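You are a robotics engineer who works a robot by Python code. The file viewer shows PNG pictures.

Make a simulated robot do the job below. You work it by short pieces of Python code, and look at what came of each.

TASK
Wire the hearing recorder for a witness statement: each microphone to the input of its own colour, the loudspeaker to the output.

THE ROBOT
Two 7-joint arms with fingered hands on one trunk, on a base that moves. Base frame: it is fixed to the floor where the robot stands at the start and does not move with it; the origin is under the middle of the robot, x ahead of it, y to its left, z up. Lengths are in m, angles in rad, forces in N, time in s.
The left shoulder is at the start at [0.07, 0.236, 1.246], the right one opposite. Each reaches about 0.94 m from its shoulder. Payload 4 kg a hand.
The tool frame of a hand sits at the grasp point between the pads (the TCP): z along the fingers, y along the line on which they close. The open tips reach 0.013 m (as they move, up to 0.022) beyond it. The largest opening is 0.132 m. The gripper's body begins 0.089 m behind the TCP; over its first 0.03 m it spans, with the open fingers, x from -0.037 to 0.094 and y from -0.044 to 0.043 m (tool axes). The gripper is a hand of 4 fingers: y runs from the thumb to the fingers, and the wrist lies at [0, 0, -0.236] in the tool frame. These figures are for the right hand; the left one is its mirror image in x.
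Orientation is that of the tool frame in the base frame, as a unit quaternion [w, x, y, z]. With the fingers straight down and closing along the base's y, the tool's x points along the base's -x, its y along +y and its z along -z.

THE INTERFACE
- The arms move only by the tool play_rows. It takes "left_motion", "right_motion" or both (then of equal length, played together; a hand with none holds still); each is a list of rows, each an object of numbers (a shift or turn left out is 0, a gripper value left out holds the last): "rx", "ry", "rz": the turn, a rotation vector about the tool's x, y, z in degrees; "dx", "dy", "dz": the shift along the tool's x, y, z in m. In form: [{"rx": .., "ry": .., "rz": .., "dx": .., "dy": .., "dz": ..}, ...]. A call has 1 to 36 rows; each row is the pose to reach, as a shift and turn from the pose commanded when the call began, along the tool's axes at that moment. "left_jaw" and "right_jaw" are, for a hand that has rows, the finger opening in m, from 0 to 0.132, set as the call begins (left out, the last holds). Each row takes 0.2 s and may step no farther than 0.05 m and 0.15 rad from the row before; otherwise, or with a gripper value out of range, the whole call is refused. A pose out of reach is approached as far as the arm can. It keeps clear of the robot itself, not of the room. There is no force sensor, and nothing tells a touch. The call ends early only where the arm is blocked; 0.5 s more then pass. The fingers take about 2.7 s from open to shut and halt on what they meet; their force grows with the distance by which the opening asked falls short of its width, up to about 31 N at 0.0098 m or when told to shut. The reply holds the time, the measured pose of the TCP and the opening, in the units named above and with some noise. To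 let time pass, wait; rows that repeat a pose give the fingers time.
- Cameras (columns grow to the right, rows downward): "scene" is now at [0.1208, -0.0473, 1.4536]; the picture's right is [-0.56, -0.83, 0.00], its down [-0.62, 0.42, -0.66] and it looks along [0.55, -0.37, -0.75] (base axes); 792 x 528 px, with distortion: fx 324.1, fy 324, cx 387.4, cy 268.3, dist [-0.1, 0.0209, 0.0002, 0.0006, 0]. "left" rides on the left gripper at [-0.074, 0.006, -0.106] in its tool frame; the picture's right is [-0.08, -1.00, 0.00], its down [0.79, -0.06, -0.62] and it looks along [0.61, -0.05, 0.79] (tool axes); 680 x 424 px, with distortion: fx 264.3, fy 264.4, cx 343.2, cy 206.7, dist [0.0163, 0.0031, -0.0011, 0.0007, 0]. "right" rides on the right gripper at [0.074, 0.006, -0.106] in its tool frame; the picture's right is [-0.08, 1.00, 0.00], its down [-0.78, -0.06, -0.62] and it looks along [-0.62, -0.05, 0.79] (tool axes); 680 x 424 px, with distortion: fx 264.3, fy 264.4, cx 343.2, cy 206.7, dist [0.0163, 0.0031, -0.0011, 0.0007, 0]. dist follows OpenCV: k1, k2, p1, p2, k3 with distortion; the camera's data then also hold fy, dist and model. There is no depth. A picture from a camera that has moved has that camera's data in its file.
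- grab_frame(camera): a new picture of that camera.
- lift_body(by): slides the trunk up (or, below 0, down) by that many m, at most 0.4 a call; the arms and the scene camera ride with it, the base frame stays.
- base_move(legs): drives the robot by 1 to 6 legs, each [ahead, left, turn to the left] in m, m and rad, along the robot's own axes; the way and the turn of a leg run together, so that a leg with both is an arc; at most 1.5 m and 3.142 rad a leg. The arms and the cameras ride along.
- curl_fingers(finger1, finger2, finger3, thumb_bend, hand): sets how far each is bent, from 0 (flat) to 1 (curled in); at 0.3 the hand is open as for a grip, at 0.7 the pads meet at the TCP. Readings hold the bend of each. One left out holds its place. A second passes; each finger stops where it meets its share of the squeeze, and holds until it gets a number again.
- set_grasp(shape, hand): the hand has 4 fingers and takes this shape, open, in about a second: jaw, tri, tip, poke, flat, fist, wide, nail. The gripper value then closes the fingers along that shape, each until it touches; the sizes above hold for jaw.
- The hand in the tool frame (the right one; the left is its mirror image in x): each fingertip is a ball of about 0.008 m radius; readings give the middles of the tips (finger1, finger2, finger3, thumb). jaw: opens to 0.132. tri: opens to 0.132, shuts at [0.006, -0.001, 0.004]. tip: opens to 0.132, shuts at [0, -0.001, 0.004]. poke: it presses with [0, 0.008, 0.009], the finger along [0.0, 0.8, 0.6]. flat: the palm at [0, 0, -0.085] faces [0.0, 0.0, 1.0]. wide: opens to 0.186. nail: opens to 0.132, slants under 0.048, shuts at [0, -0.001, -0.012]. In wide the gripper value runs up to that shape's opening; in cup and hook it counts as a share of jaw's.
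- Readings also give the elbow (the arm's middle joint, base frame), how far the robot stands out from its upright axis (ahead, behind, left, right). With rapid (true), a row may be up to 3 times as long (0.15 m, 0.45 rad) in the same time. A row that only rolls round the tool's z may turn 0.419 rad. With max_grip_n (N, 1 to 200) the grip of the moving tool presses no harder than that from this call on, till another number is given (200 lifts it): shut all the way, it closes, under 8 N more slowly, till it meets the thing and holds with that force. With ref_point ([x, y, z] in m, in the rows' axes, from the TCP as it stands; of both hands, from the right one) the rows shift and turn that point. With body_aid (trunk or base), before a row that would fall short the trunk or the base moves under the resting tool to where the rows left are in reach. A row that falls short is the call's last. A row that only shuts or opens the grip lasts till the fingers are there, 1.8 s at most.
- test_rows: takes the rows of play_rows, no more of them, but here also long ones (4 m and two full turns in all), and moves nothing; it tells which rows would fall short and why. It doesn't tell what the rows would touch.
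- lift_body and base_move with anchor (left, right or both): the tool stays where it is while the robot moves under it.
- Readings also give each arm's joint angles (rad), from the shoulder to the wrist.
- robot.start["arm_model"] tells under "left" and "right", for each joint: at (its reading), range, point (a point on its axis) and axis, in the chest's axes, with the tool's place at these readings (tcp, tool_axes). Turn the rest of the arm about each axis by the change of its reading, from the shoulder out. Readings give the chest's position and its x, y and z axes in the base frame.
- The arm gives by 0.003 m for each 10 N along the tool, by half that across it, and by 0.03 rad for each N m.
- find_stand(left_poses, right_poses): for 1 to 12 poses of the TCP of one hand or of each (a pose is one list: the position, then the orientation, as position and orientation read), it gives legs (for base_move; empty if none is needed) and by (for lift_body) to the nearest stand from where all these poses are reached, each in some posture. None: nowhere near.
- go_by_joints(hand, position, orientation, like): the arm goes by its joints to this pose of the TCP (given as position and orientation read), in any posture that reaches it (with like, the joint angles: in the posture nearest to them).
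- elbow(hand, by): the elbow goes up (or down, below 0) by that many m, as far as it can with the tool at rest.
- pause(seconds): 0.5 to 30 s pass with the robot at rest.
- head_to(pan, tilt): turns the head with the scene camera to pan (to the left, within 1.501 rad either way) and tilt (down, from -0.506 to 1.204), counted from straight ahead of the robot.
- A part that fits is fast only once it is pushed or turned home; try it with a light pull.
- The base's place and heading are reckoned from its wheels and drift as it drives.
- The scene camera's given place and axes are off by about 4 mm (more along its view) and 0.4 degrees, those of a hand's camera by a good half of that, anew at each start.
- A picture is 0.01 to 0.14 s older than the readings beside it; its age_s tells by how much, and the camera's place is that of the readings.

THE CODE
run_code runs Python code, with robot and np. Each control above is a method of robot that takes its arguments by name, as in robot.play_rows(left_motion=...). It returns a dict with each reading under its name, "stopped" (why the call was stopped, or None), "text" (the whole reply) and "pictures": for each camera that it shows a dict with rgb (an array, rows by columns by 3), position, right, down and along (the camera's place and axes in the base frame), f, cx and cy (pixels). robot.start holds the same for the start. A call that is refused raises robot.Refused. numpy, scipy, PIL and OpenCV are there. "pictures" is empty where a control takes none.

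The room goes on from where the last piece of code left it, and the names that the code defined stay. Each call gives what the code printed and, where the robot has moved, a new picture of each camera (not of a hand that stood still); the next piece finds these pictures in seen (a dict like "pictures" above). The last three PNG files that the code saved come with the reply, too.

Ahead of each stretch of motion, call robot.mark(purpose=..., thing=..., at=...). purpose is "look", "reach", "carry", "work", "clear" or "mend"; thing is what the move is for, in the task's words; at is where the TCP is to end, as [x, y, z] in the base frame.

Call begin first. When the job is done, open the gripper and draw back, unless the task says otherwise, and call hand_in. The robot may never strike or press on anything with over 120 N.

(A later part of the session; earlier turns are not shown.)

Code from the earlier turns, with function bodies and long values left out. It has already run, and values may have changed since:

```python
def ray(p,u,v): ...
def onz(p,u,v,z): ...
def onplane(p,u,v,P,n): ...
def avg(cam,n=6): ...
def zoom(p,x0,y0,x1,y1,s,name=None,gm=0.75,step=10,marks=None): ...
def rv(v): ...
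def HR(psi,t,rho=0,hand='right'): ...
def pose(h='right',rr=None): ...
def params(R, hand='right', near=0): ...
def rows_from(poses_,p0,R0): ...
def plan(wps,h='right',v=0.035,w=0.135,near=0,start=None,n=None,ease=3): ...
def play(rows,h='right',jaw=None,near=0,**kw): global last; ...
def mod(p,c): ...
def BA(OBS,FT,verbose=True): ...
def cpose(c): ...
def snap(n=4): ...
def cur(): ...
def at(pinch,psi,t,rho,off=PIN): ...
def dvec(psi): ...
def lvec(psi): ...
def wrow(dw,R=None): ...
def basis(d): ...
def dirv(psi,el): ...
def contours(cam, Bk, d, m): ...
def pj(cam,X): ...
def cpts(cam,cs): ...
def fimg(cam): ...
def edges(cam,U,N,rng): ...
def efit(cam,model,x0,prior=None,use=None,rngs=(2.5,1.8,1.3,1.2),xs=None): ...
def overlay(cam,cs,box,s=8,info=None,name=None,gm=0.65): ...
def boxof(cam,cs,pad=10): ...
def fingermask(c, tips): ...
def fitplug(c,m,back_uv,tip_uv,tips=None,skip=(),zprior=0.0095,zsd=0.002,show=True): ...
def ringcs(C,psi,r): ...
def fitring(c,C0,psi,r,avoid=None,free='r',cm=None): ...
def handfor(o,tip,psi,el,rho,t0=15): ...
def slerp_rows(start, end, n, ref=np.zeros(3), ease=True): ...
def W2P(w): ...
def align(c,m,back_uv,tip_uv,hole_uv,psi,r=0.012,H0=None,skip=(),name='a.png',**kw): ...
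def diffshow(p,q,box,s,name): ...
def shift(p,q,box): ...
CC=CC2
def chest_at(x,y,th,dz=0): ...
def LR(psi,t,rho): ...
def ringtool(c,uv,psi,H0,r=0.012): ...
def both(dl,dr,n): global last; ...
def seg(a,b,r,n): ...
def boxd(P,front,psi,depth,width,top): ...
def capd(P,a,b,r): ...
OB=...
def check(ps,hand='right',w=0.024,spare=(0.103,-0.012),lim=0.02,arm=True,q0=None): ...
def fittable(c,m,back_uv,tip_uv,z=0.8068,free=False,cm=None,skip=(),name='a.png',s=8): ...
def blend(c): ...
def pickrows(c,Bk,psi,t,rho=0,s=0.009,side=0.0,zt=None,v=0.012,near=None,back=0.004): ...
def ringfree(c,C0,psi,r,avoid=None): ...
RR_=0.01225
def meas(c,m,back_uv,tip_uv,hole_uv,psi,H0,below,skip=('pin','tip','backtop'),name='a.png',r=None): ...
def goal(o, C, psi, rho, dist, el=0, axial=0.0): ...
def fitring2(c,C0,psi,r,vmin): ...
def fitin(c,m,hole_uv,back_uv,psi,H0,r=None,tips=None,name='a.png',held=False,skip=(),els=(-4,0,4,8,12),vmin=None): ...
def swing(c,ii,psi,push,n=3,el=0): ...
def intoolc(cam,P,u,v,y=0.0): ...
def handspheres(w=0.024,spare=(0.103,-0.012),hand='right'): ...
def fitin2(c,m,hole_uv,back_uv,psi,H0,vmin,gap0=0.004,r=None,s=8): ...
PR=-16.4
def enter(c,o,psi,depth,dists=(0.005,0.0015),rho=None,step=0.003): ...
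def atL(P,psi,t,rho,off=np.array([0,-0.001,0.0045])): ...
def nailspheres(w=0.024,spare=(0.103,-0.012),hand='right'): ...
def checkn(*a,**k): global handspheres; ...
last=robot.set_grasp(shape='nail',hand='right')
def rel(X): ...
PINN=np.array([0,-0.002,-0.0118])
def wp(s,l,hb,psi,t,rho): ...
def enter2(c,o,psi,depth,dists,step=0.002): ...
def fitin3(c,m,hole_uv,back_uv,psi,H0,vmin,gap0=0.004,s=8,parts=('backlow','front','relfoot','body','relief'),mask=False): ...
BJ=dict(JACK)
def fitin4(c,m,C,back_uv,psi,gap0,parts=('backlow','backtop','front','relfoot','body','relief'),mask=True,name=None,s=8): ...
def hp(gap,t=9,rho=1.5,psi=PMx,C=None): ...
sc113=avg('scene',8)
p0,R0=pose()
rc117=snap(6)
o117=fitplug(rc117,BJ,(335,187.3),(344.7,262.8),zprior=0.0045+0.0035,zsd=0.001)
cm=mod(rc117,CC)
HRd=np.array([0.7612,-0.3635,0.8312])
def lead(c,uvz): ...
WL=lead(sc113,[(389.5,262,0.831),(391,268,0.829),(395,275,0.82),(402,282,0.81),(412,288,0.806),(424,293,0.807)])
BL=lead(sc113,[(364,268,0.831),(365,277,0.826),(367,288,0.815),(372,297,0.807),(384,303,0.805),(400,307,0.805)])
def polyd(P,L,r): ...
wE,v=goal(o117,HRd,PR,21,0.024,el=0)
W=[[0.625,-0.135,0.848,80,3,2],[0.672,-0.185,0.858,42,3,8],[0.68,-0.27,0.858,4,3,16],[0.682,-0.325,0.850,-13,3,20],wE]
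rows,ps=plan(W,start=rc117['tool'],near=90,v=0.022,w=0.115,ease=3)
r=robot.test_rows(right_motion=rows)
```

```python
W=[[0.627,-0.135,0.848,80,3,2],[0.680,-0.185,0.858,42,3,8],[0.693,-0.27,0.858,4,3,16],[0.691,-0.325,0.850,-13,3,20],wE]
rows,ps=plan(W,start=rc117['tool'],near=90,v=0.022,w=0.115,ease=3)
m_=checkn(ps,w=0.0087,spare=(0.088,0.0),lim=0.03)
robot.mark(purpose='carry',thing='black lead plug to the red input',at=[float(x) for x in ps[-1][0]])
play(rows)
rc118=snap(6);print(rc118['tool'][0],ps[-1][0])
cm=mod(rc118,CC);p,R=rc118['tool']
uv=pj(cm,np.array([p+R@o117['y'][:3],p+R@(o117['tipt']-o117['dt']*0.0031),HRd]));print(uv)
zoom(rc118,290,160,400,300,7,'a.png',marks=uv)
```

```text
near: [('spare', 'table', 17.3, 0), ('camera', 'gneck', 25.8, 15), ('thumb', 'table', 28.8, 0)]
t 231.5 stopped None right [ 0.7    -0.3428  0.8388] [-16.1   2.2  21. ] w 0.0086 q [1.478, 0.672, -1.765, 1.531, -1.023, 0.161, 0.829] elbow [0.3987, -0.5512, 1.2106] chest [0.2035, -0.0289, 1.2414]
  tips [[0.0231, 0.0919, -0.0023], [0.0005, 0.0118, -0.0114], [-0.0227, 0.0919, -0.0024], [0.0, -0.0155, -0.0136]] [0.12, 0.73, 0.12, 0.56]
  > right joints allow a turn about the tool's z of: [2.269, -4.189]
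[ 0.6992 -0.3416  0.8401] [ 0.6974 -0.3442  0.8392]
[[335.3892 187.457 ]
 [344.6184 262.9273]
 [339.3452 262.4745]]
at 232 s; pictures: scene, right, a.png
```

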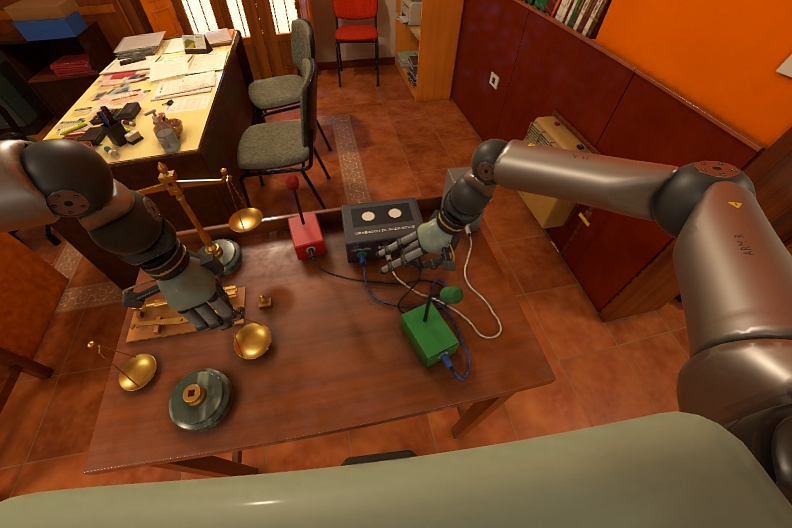

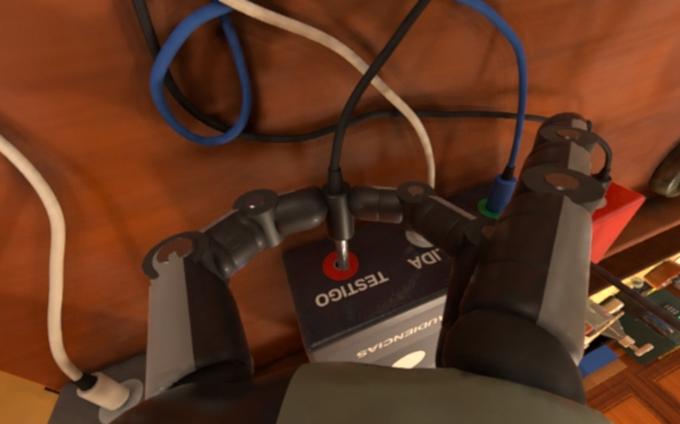

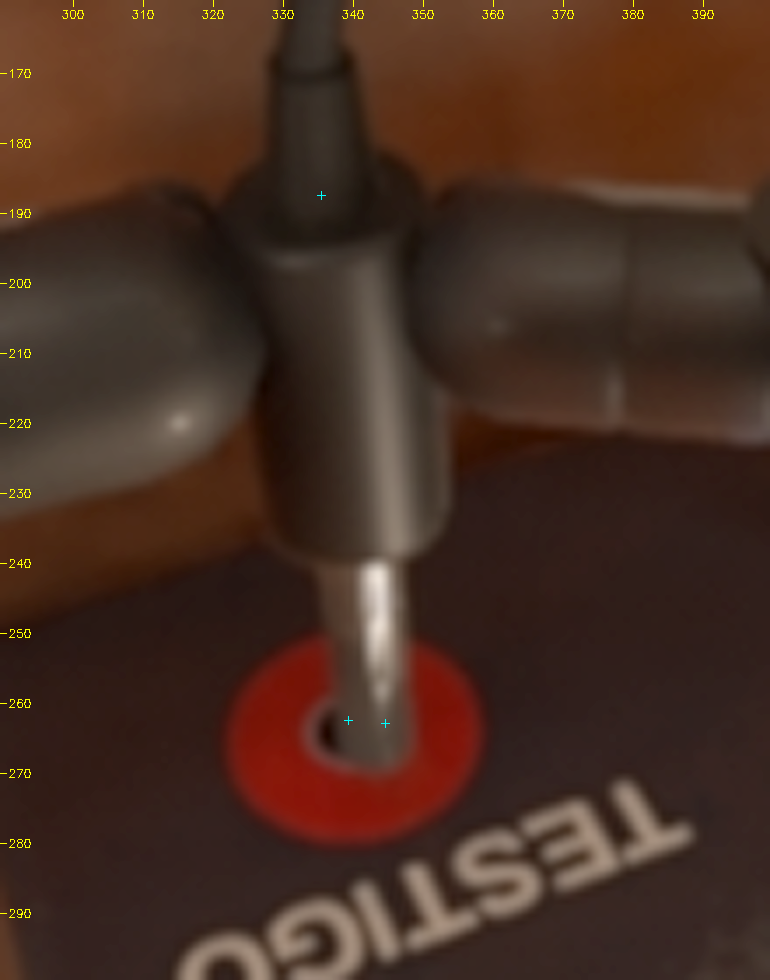

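```python
o118=meas(rc118,BJ,(335.5,187.5),(343.3,264),(340,264.3),PR,HRd,0.0048,skip=())
print(o118['y'],pj(mod(rc118,CC),np.array([o118['tip']-o118['d']*0.0031,o118['C']])))
```

```text
init [ 6.8828 -1.9053 -7.8512] [-0.8  1.3] | fit [ 7.0534 -1.8447 -7.6593] [-0.9  0.2] sd [0.1  0.04 0.11] [0.07 0.15] below,along [4.8585 6.7894]
 tip [ 0.746  -0.3613  0.8479] heading -17.7 elev 1.5
 ring [ 0.761  -0.3635  0.8327] sd [0.45 0.07 0.32] tip-hole mm: axial -15.1 left -2.2 up 15.2
[ 0.0071 -0.0018 -0.0077 -0.9351  0.1556] [[343.2168 265.0824]
 [340.0533 264.0221]]
at 232 s; pictures: a.png
```

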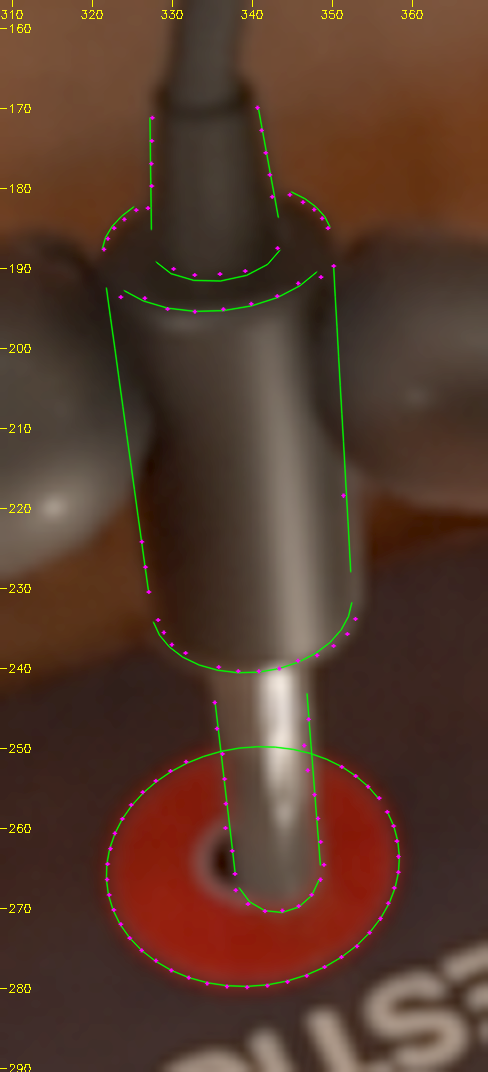

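```python
W=[goal(o118,o118['C'],PR,21,d,el=0.3)[0] for d in (0.014,0.0055)]
print(np.round(W,4))
rows,ps=plan(W,start=rc118['tool'],v=0.0045,w=0.03,ease=1)
for q,Rq in ps: print(q.round(4),params(Rq).round(1))
m_=checkn(ps,w=0.0087,spare=(0.092,-0.002))
robot.mark(purpose='carry',thing='black lead plug to the red input',at=[float(x) for x in ps[-1][0]])
play(rows)
rc119=snap(6);cm=mod(rc119,CC);p,R=rc119['tool']
bl=p+R@(o118['tipt']-o118['dt']*0.0031)
print(pj(cm,np.array([bl,o118['C']])))
zoom(rc119,313,230,373,290,14,'a.png',marks=pj(cm,np.array([bl,o118['C']])))
```

```text
[[  0.7055  -0.345    0.8345 -15.2832   0.836   21.    ]
 [  0.7122  -0.3454   0.8294 -15.2832   0.836   21.    ]]
[ 0.7006 -0.3427  0.8388] [-15.8   1.7  21. ]
[ 0.7036 -0.3445  0.8361] [-15.4   1.   21. ]
[ 0.7069 -0.3452  0.8333] [-15.3   0.8  21. ]
[ 0.7104 -0.3454  0.8306] [-15.3   0.8  21. ]
[ 0.7122 -0.3454  0.8294] [-15.3   0.8  21. ]
  near: []
t 232.8 stopped None right [ 0.7119 -0.3469  0.8278] [-15.8   0.4  21.2] w 0.0086 q [1.468, 0.616, -1.78, 1.419, -1.028, 0.216, 0.773] elbow [0.414, -0.5386, 1.2052] chest [0.2036, -0.0288, 1.2414]
  tips [[0.0231, 0.0919, -0.0023], [0.0005, 0.0118, -0.0114], [-0.0227, 0.0919, -0.0024], [0.0, -0.0155, -0.0136]] [0.12, 0.73, 0.12, 0.56]
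  > right joints allow a turn about the tool's z of: [2.443, -4.189]
[[343.2168 265.0824]
 [345.7881 268.5423]]
at 233 s; pictures: scene, right, a.png
```

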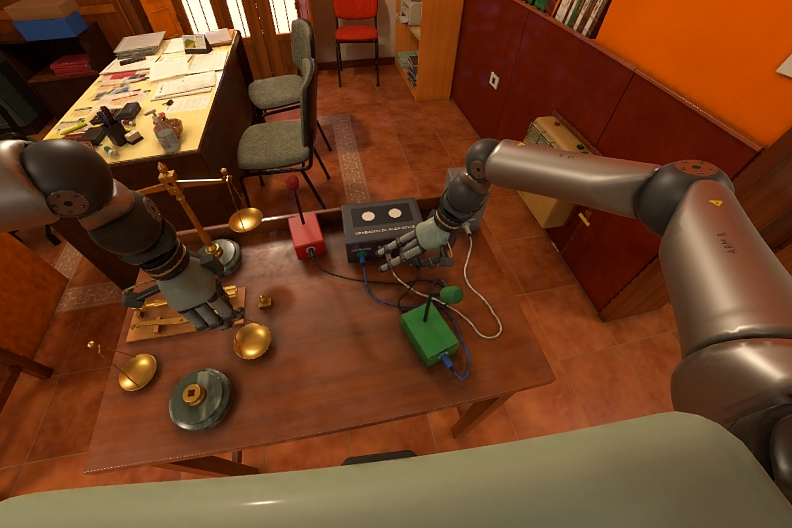

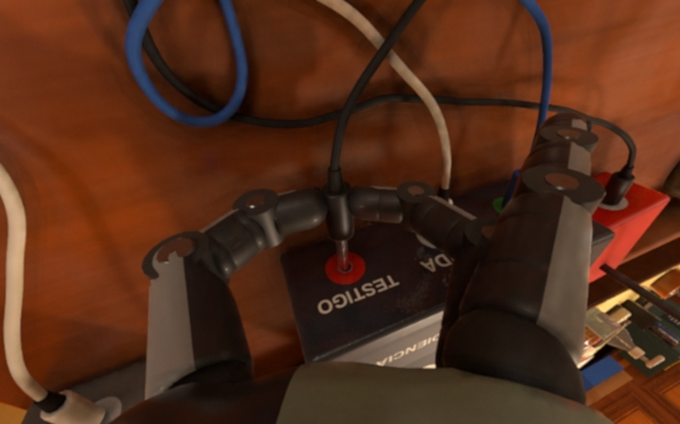

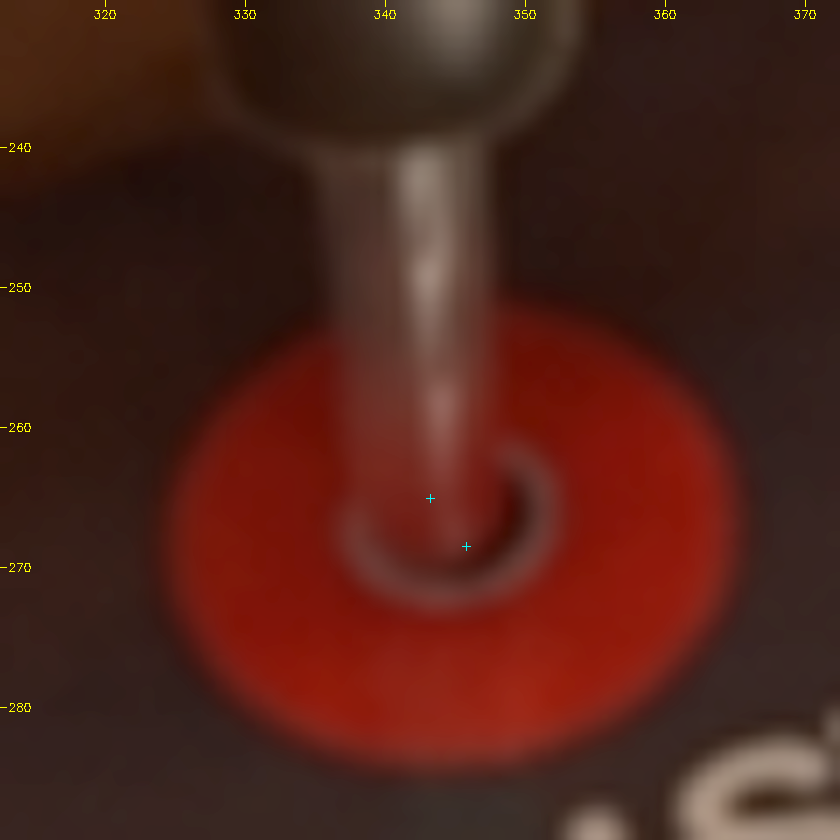

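```python
o119=dict(o118)
o119['Bk']=p+R@o118['y'][:3];o119['d']=R@o118['dt'];o119['tip']=p+R@o118['tipt']
o119['cs']=contours(cm,o119['Bk'],o119['d'],BJ)
C0=onplane(cm,344.7,266.5,o118['C'],dvec(PR))
C,ri=fitring(rc119,C0,PR,RR_,o119)
e=o119['tip']-C
print(C,ri['sd'],pj(cm,C),e@dvec(PR)*1000,e@lvec(PR)*1000,e[2]*1000)
o119['C']=C
rows,ps=enter2(rc119,o119,PR,0.0075,dists=(0.0025,),step=0.002)
for q,Rq in ps: print(q.round(4))
m_=checkn(ps,w=0.0087,spare=(0.092,-0.002))
if m_>0.004 and np.linalg.norm(C-o118['C'])<0.004:
    robot.mark(purpose='work',thing='black lead plug into the red input',at=[float(x) for x in ps[-1][0]])
    play(rows)
    rc120=snap(6);cm=mod(rc120,CC);print('lag',(ps[-1][0]-rc120['tool'][0])*1000)
    p,R=rc120['tool']
    zoom(rc120,295,160,395,290,7,'b.png',marks=pj(cm,np.array([C,p+R@o118['y'][:3]])))
```

```text
[ 0.7612 -0.3636  0.831 ] [0.0004 0.     0.0003] [[344.7198 266.6969]] -2.512964817004272 -1.6773828779031303 2.8727801120167484
[ 0.7149 -0.3452  0.8261]
[ 0.7177 -0.3456  0.8246]
[ 0.7194 -0.3461  0.8246]
[ 0.7212 -0.3466  0.8246]
  near: [('spare', 'rec', 14.0, 3), ('thumb', 'table', 19.2, 1)]
t 233.8 stopped None right [ 0.7211 -0.3491  0.824 ] [-15.8   0.4  21.2] w 0.0086 q [1.464, 0.586, -1.784, 1.363, -1.028, 0.236, 0.752] elbow [0.4187, -0.5328, 1.2042] chest [0.2037, -0.0287, 1.2414]
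  tips [[0.0231, 0.0919, -0.0023], [0.0005, 0.0118, -0.0114], [-0.0227, 0.0919, -0.0024], [0.0, -0.0155, -0.0136]] [0.12, 0.73, 0.12, 0.56]
  > right joints allow a turn about the tool's z of: [2.443, -4.189]
lag [ 1.3201  0.5983 -0.2648]
at 234 s; pictures: scene, right, b.png
```

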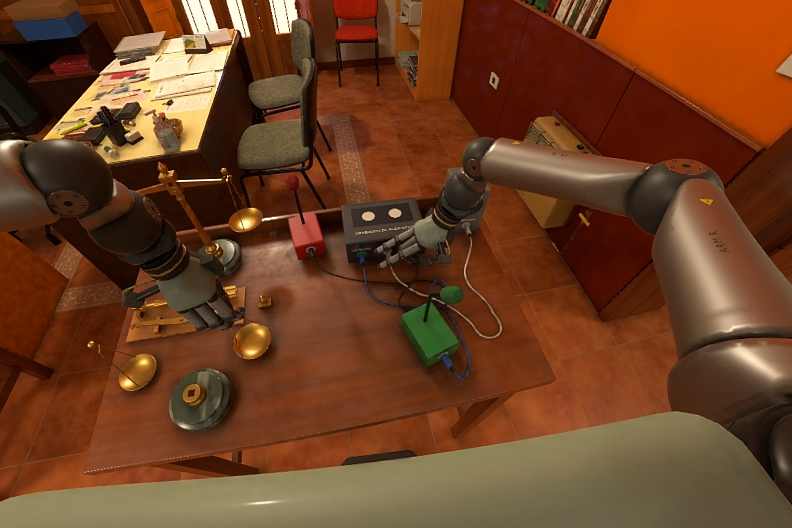

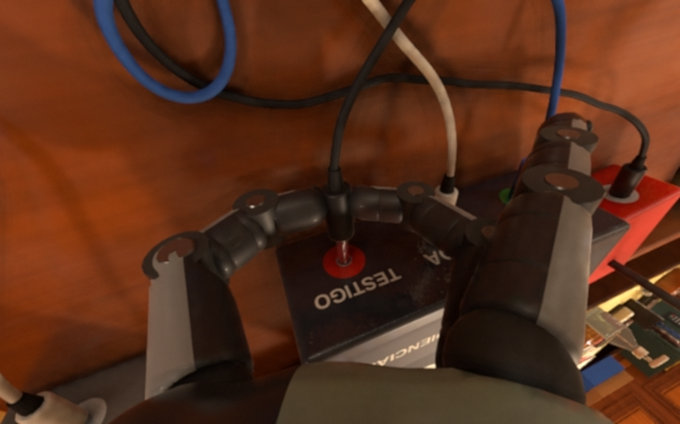

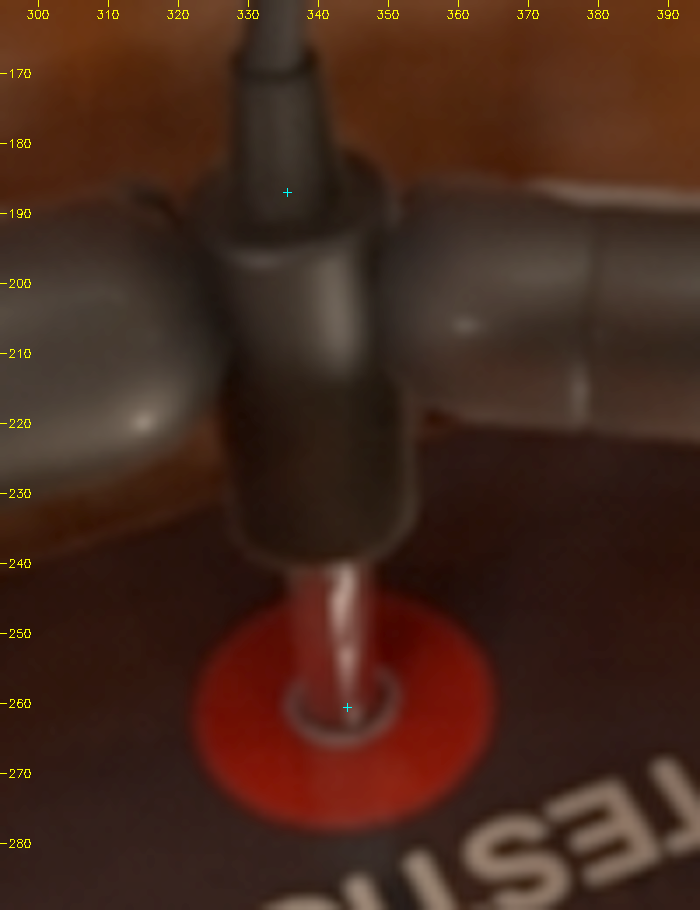

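```python
p0,R0=pose()
dsh=[0.002,0.0045,0.007,0.009]
ps=[(p0+dvec(PR)*x,R0) for x in dsh]
checkn([(rc120['tool'][0]+dvec(PR)*0.009,R0)],w=0.0087,spare=(0.092,-0.002))
robot.mark(purpose='work',thing='black lead plug into the red input',at=[float(x) for x in ps[-1][0]])
play(rows_from(ps,p0,R0))
rc121=snap(6);cm=mod(rc121,CC);p,R=rc121['tool'];print('moved',(p-rc120['tool'][0])*1000)
uv=pj(cm,np.array([C,p+R@o118['y'][:3]]));print(uv)
zoom(rc121,295,160,395,290,7,'b.png',marks=uv)
```

```text
near: [('spare', 'rec', 6.1, 0), ('thumb', 'table', 19.4, 0)]
t 235.1 stopped None right [ 0.7282 -0.3504  0.8236] [-15.8   0.4  21.2] w 0.0088 q [1.466, 0.565, -1.787, 1.318, -1.031, 0.253, 0.735] elbow [0.4276, -0.527, 1.2033] chest [0.2031, -0.0285, 1.2414]
  tips [[0.0231, 0.0919, -0.0023], [0.0005, 0.0118, -0.0114], [-0.0227, 0.0919, -0.0024], [-0.0004, -0.0145, -0.0133]] [0.12, 0.73, 0.12, 0.56]
  > right joints allow a turn about the tool's z of: [2.443, -4.189]
moved [ 8.1153 -1.6327  1.3084]
[[341.0617 249.6252]
 [335.6076 186.9389]]
at 235 s; pictures: scene, right, b.png
```

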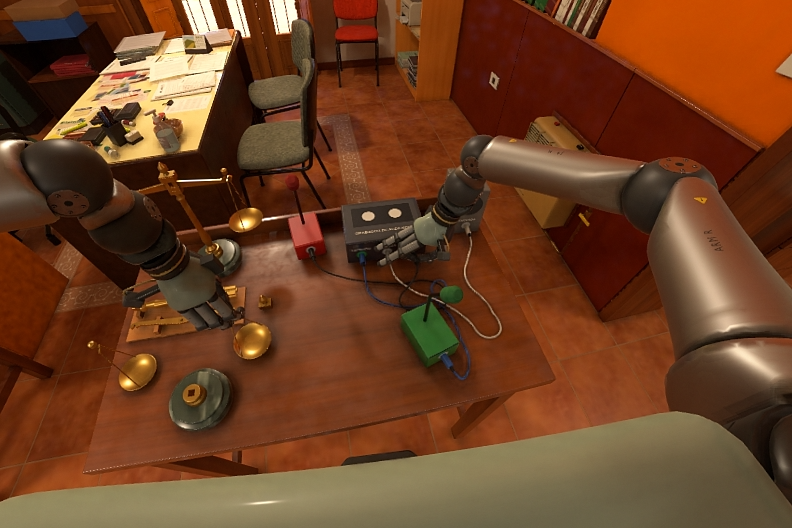

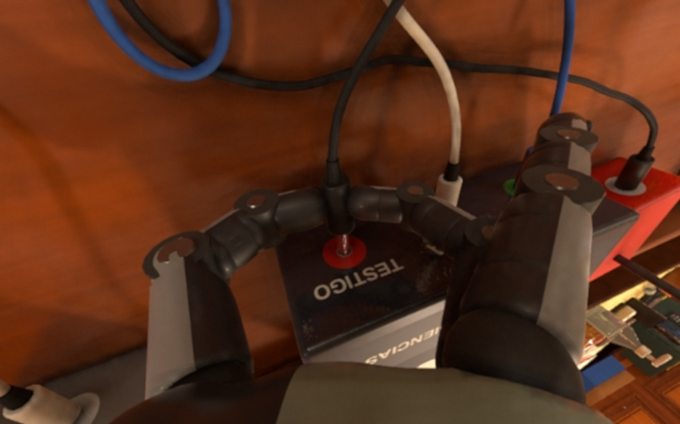

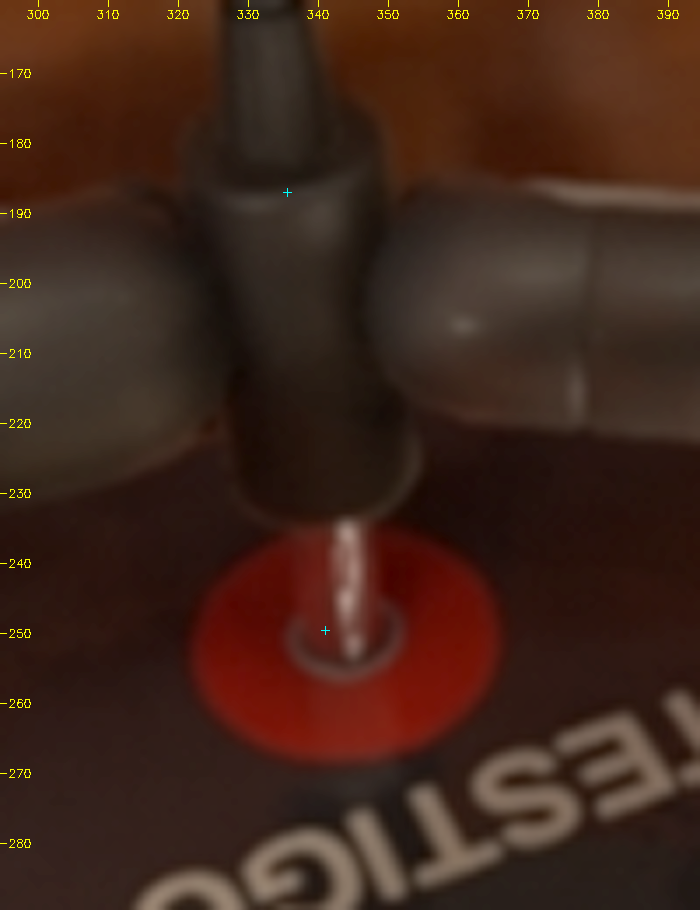

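```python
f121=fitin3(rc121,BJ,(344,250.5),(335,179.5),PR,C,237,gap0=0.0195,mask=True,parts=('backlow','backtop','front','body','relief'))
```

```text
ring [ 0.7614 -0.3624  0.8324] gap 17.8 mm heading -15.9 elev 2.9 back in tool [ 9.6 -2.2 -5.1] hole in tool [-36.   -1.4  -6.9]
at 235 s; pictures: a.png
```

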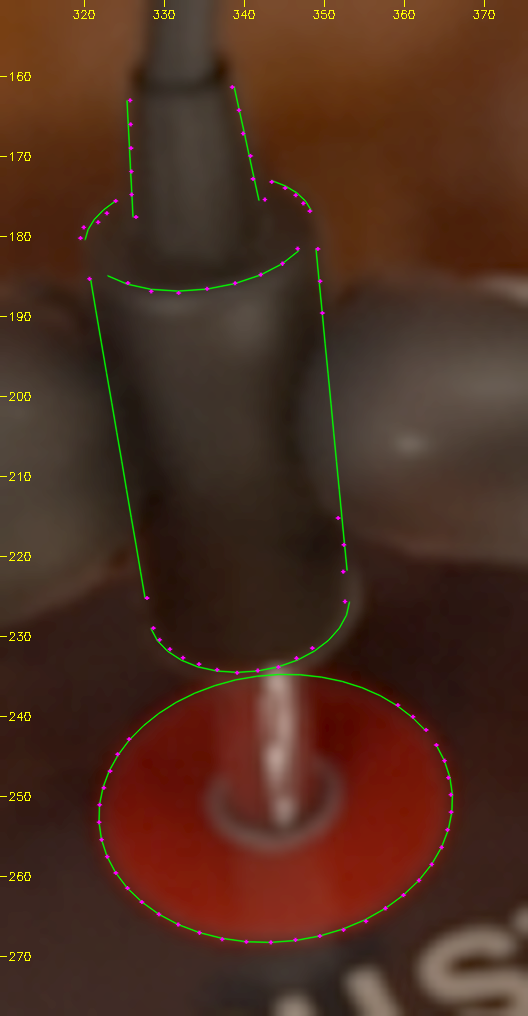

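```python
p,R=rc121['tool']
Cr=f121['C'];dr_=dirv(-16,2.5)
Br=Cr-dr_*(0.0185+0.0278)
w1=at(Br+dr_*0.002+R@np.array([0,0,-0.002]),-14.5,2,21.5,PINN)
w2=at(Br-dr_*0.0078,-13,3.5,22,PINN)
rows,ps=plan([w1,w2],start=(p,R),v=0.006,w=0.04,ease=1)
for q,Rq in ps: print(q.round(4),params(Rq).round(1),(q+Rq@PINN).round(4))
m_=checkn(ps,w=0.021,spare=(0.103,-0.012))
pe=at(Cr-dvec(PR)*0.0335,-13,3.5,22,PINN);checkn([(np.array(pe[:3]),HR(*pe[3:]))],w=0.002,spare=(0.077,0.0035))
robot.mark(purpose='reach',thing='sleeve of the black plug in the red input',at=[float(x) for x in ps[-1][0]])
play([dict(dx=0.0)]+rows,jaw=0.021)
rc122=snap(6);print('err',(rc122['tool'][0]-ps[-1][0])*1000)
cm=mod(rc122,CC);uv=pj(cm,np.array([Cr,Br]));print(uv)
zoom(rc122,290,160,400,300,7,'b.png',marks=uv)
```

```text
[ 0.7262 -0.3478  0.8249] [-15.5   0.9  21.3] [ 0.7244 -0.3537  0.8352]
[ 0.7224 -0.3458  0.8228] [-14.8   1.7  21.4] [ 0.7205 -0.3517  0.833 ]
[ 0.7182 -0.344   0.8213] [-14.1   2.4  21.6] [ 0.7162 -0.3499  0.8315]
[ 0.7138 -0.3424  0.8202] [-13.4   3.2  21.9] [ 0.7117 -0.3483  0.8304]
[ 0.7116 -0.3416  0.8198] [-13.    3.5  22. ] [ 0.7095 -0.3475  0.83  ]
  near: [('spare', 'rec', 9.6, 0), ('thumb', 'table', 11.4, 4)]
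  near: [('spare', 'rec', 7.4, 0), ('spare', 'wplug', 9.7, 0), ('spare', 'wlead', 14.5, 0), ('thumb', 'table', 17.1, 0), ('thumb', 'rec', 19.9, 0), ('body', 'rec', 19.9, 0)]
t 237.6 stopped None right [ 0.7158 -0.3445  0.8167] [-13.    3.4  21.6] w 0.0204 q [1.442, 0.628, -1.777, 1.435, -0.981, 0.18, 0.733] elbow [0.4087, -0.5422, 1.197] chest [0.2034, -0.0288, 1.2414]
  tips [[0.0229, 0.0982, -0.0086], [0.0002, 0.0181, -0.0117], [-0.0235, 0.0979, -0.008], [0.0004, -0.0203, -0.0123]] [0.04, 0.7, 0.05, 0.52]
  > right joints allow a turn about the tool's z of: [2.443, -4.014]
err [ 2.787  -1.137  -1.2641]
[[343.7545 276.5379]
 [338.8798 214.669 ]]
at 238 s; pictures: scene, right, b.png
```

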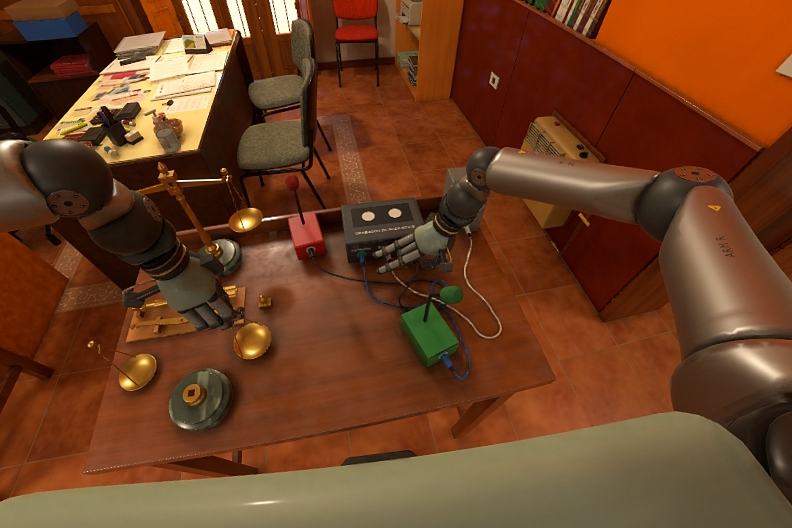

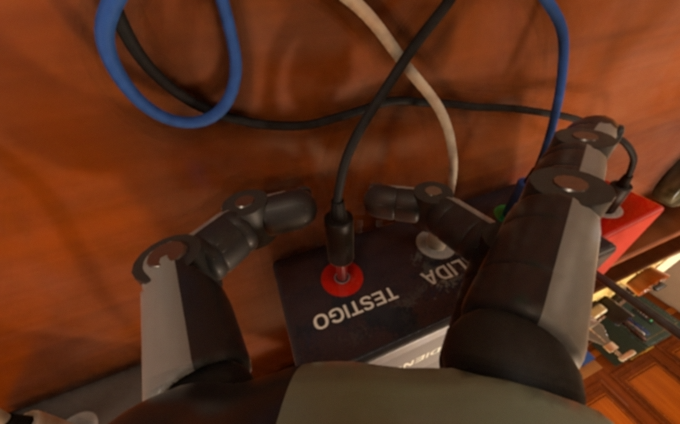

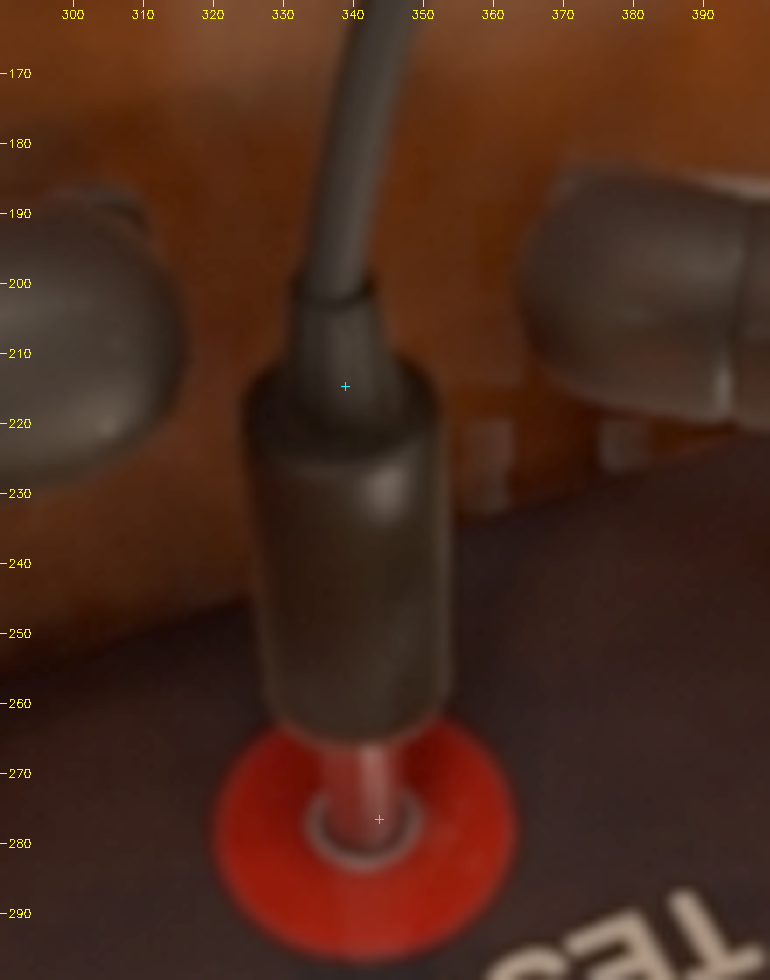

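```python
f122=fitin3(rc122,BJ,(341.7,277),(338.5,217),PR,Cr,264,gap0=0.0185,mask=True,parts=('backlow','backtop','front','body','relief'))
cm=mod(rc122,CC);p,R=rc122['tool']
for nm,P in (('finger',last['right_fingertips'][1]),('thumb',last['right_fingertips'][3])): print(nm,P,pj(cm,p+R@np.array(P)))
# along-ray alternatives
o_,dr=ray(cm,*pj(cm,f122['Bk'])[0]);dr/=np.linalg.norm(dr)
for s in (-0.003,-0.0015,0,0.0015):
    B=f122['Bk']+dr*s;d=f122['C']-B;L=np.linalg.norm(d)
    print(s,(R.T@(B-p)*1000).round(1),'gap %.1f elev %.1f head %.1f'%((L-0.0278)*1000,np.degrees(np.arcsin(d[2]/L)),np.degrees(np.arctan2(d[1],d[0]))))
```

```text
ring [ 0.7615 -0.3636  0.8319] gap 19.6 mm heading -15.8 elev -1.1 back in tool [ -4.3  -1.6 -15.8] hole in tool [-51.5  -4.  -12.9]
finger [0.0002, 0.0181, -0.0117] [[380.8367 201.6885]]
thumb [0.0004, -0.0203, -0.0123] [[296.542  207.3184]]
-0.003 [ -2.3  -1.4 -18.1] gap 21.7 elev -3.5 head -15.0
-0.0015 [ -3.3  -1.5 -16.9] gap 20.7 elev -2.3 head -15.4
0 [ -4.3  -1.6 -15.8] gap 19.6 elev -1.1 head -15.8
0.0015 [ -5.2  -1.7 -14.6] gap 18.6 elev 0.2 head -16.2
at 238 s; pictures: a.png
```

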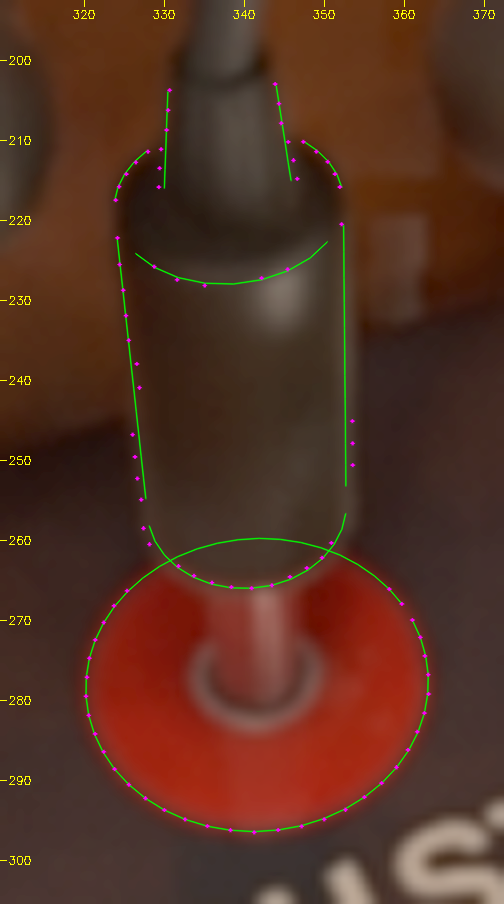

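```python
robot.mark(purpose='reach',thing='sleeve of the black plug in the red input',at=[float(x) for x in pose()[0]+pose()[1]@np.array([0.0016,0,-0.003])])
play([dict(dx=0.0012,dz=-0.002),dict(dx=0.0016,dy=0.0003,dz=-0.003)])
play([dict(dx=0.0)],jaw=0.0,max_grip_n=8)
rc123=snap(6)
zoom(rc123,290,160,400,300,7,'b.png')
f123=fitin3(rc123,BJ,(341.3,274.5),(337.5,215),PR,Cr,262,gap0=0.0185,mask=True,parts=('backtop','front','body'))
```

```text
t 238.3 stopped None right [ 0.7128 -0.3436  0.8205] [-13.    3.4  21.6] w 0.0204 q [1.447, 0.635, -1.773, 1.447, -0.986, 0.178, 0.738] elbow [0.4061, -0.5389, 1.1977] chest [0.2035, -0.0288, 1.2414]
  tips [[0.0227, 0.098, -0.008], [0.0002, 0.0181, -0.0117], [-0.0235, 0.0979, -0.008], [0.0004, -0.0203, -0.0123]] [0.05, 0.7, 0.05, 0.52]
  > right joints allow a turn about the tool's z of: [2.443, -4.014]
t 239.6 stopped None right [ 0.7124 -0.3436  0.8202] [-13.2   3.3  21.6] w 0.0048 q [1.445, 0.635, -1.773, 1.447, -0.986, 0.178, 0.738] elbow [0.4061, -0.5389, 1.1977] chest [0.2034, -0.0288, 1.2414]
  tips [[0.0234, 0.097, -0.0075], [0.0001, 0.0066, -0.0118], [-0.0232, 0.0951, -0.0056], [-0.0001, -0.0144, -0.0133]] [0.06, 0.75, 0.07, 0.9]
  > right joints allow a turn about the tool's z of: [2.443, -4.014]
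ring [ 0.7612 -0.364   0.8313] gap 22.9 mm heading -14.3 elev -6.9 back in tool [ -3.2  -1.3 -18.2] hole in tool [-53.1  -4.4  -9.9]
at 240 s; pictures: scene, right, b.png, a.png
```

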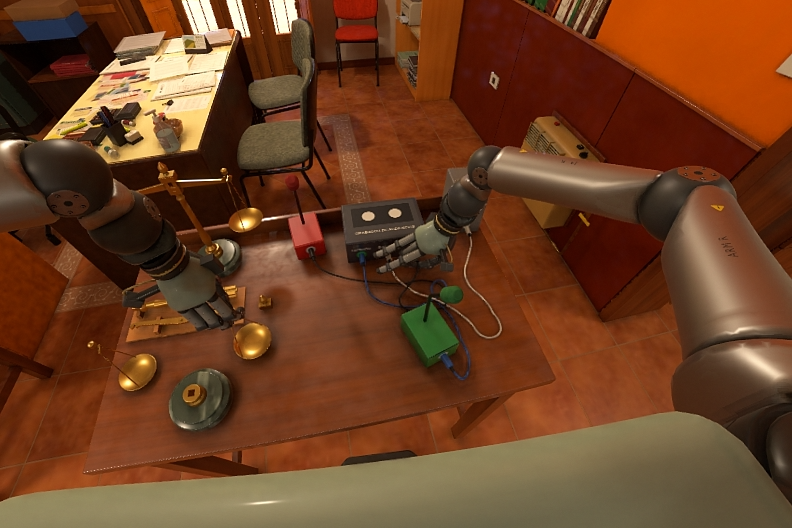

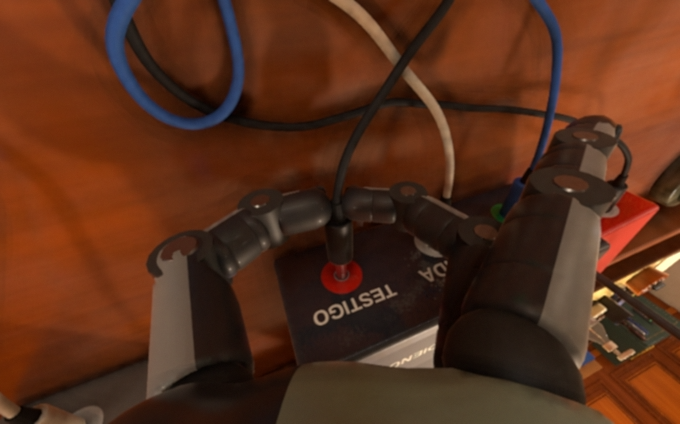

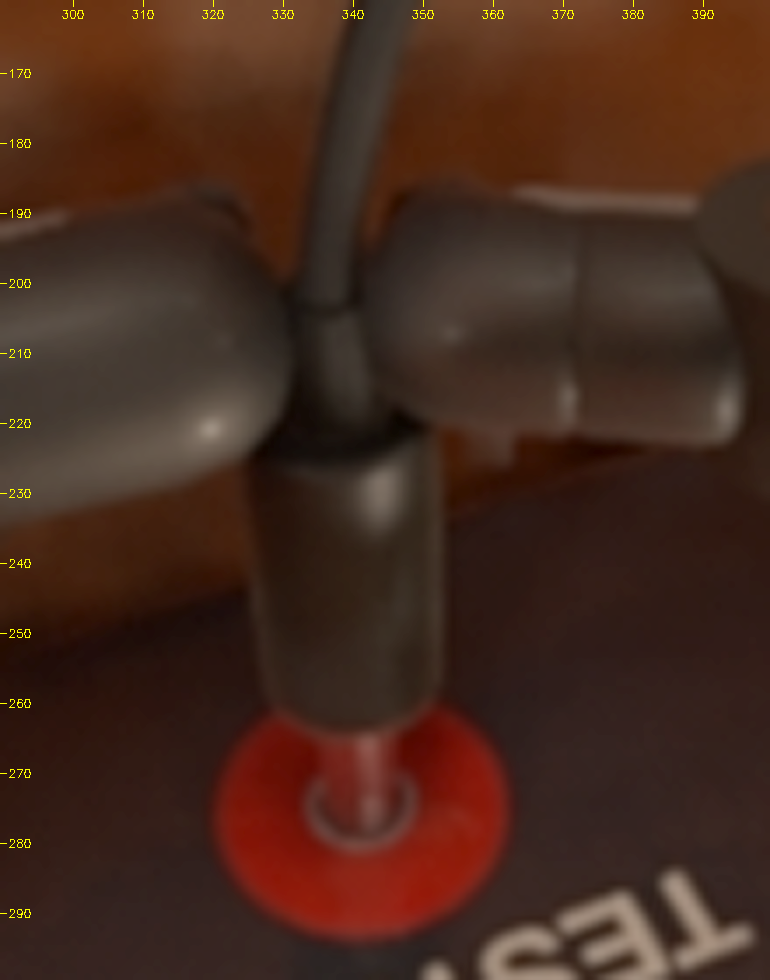

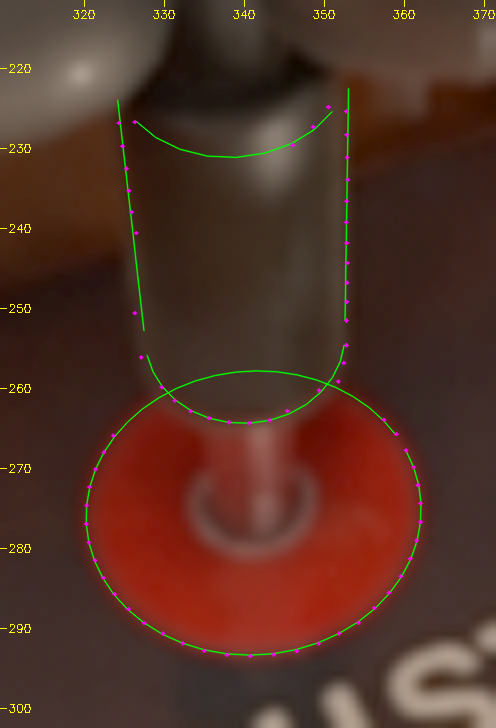

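```python
p0,R0=pose()
dsh=[0.0015,0.004,0.007,0.010,0.013,0.015]
ps=[(p0+dvec(PR)*x+R0@np.array([0,-0.0008,0.0003]),R0) for x in dsh]
robot.mark(purpose='work',thing='black lead plug into the red input',at=[float(x) for x in ps[-1][0]])
play(rows_from(ps,p0,R0),jaw=0.0,max_grip_n=18)
rc124=snap(6);cm=mod(rc124,CC);p,R=rc124['tool'];print('moved',(p-rc123['tool'][0])*1000,(pose()[0]-p0)*1000)
uv=pj(cm,np.array([Cr]));print(uv)
zoom(rc124,290,160,400,300,7,'b.png',marks=uv)
```

```text
t 241.3 stopped None right [ 0.7222 -0.3478  0.8184] [-12.8   3.4  21.6] w 0.0022 q [1.447, 0.607, -1.778, 1.388, -0.991, 0.202, 0.709] elbow [0.414, -0.5331, 1.1967] chest [0.2004, -0.0284, 1.2412]
  tips [[0.024, 0.0853, 0.0015], [-0.0003, 0.0069, -0.0111], [-0.0226, 0.0797, 0.0025], [-0.0001, -0.0122, -0.0146]] [0.18, 0.76, 0.24, 0.91]
  > right joints allow a turn about the tool's z of: [2.618, -4.014]
moved [ 8.8456 -4.6661 -0.7551] [ 9.8 -4.2 -1.8]
[[347.0257 264.5588]]
at 241 s; pictures: scene, right, b.png
```

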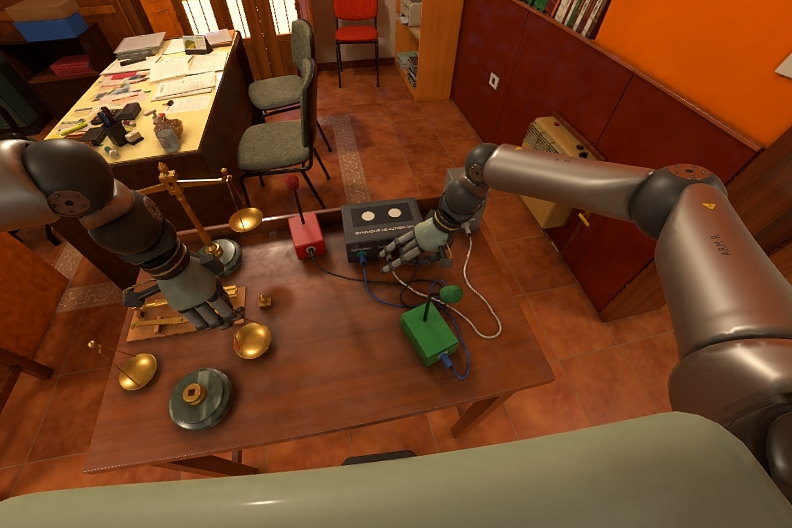

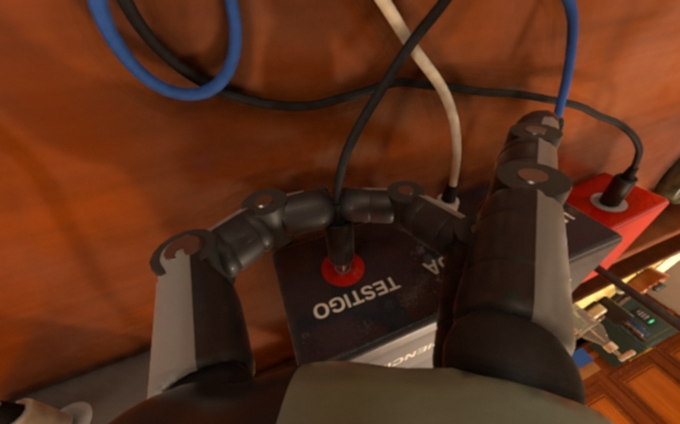

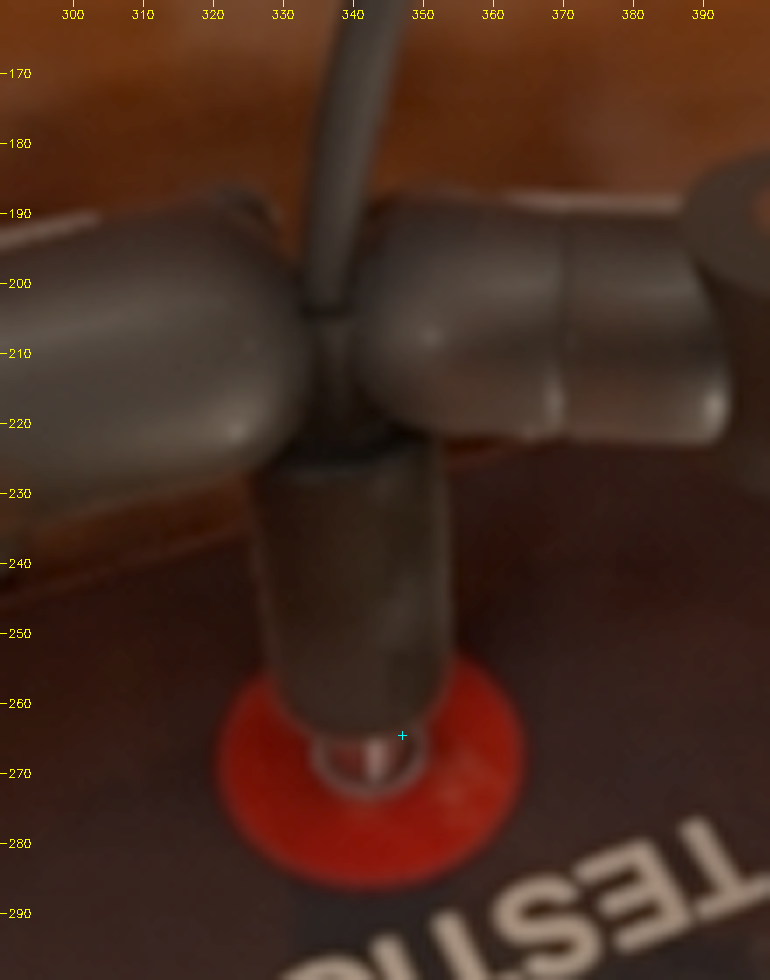

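```python
p0,R0=pose()
dsh=[0.002,0.004,0.006,0.008,0.010,0.011]
ps=[(p0+dvec(PR)*x,R0) for x in dsh]
robot.mark(purpose='work',thing='black lead plug into the red input',at=[float(x) for x in ps[-1][0]])
play(rows_from(ps,p0,R0),jaw=0.0,max_grip_n=22)
rc125=snap(6);cm=mod(rc125,CC);p,R=rc125['tool'];print('moved',(p-rc124['tool'][0])*1000,(pose()[0]-p0)*1000)
uv=pj(cm,np.array([Cr]));print(uv)
zoom(rc125,290,160,400,300,7,'b.png',marks=uv)
```

```text
t 242.7 stopped None right [ 0.7321 -0.3498  0.8183] [-12.8   3.4  21.6] w 0.0021 q [1.449, 0.579, -1.782, 1.333, -0.995, 0.223, 0.689] elbow [0.4187, -0.5281, 1.1964] chest [0.2003, -0.0284, 1.2412]
  tips [[0.024, 0.0853, 0.0015], [-0.0003, 0.0069, -0.0111], [-0.0234, 0.0779, 0.0045], [-0.0003, -0.0111, -0.0136]] [0.18, 0.76, 0.26, 0.91]
  > right joints allow a turn about the tool's z of: [2.618, -4.014]
moved [ 9.7634 -1.1924 -0.7342] [ 9.9 -2.  -0.1]
[[344.6285 255.2757]]
at 243 s; pictures: scene, right, b.png
```

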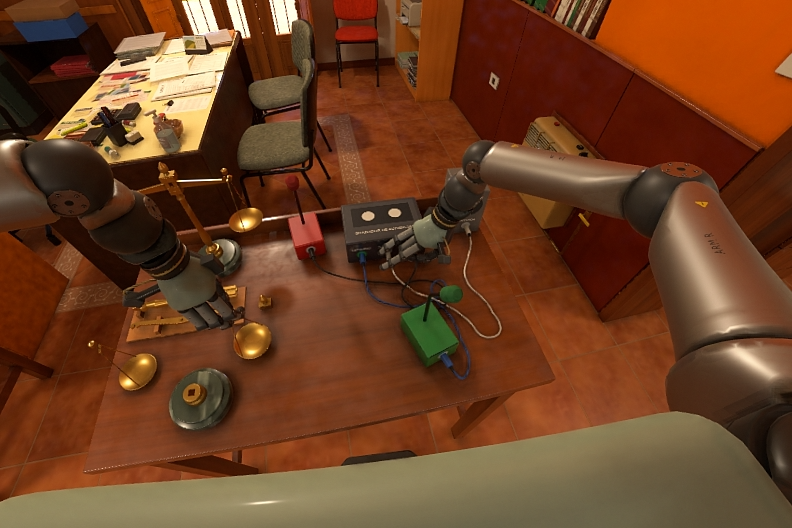

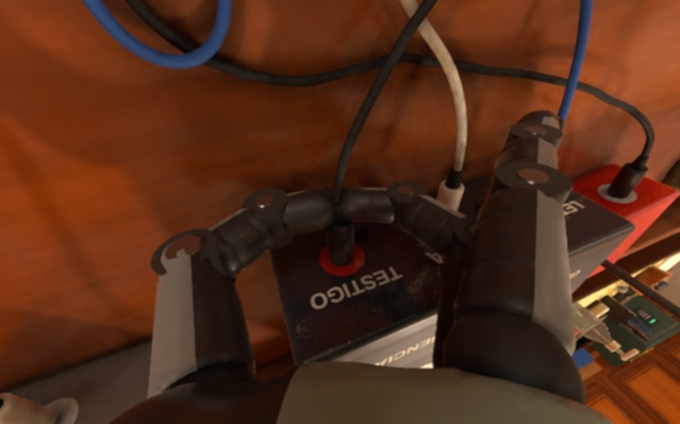

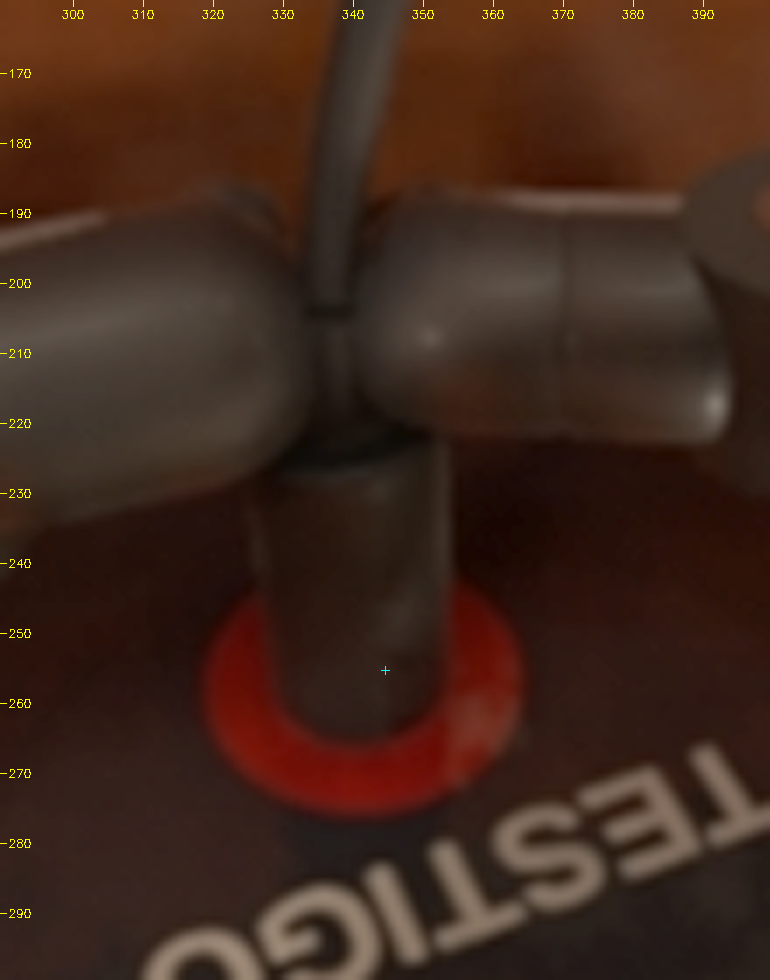

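```python
f125=fitin3(rc125,BJ,(341.4,255.5),(339.5,217.5),PR,Cr,244,gap0=0.0002,mask=True,parts=('backtop','front','body'))
```

```text
ring [ 0.7625 -0.3642  0.8312] gap 0.0 mm heading -17.4 elev 2.2 back in tool [ -7.3  -1.  -11.7] hole in tool [-35.1  -2.7 -11.9]
at 243 s; pictures: a.png
```

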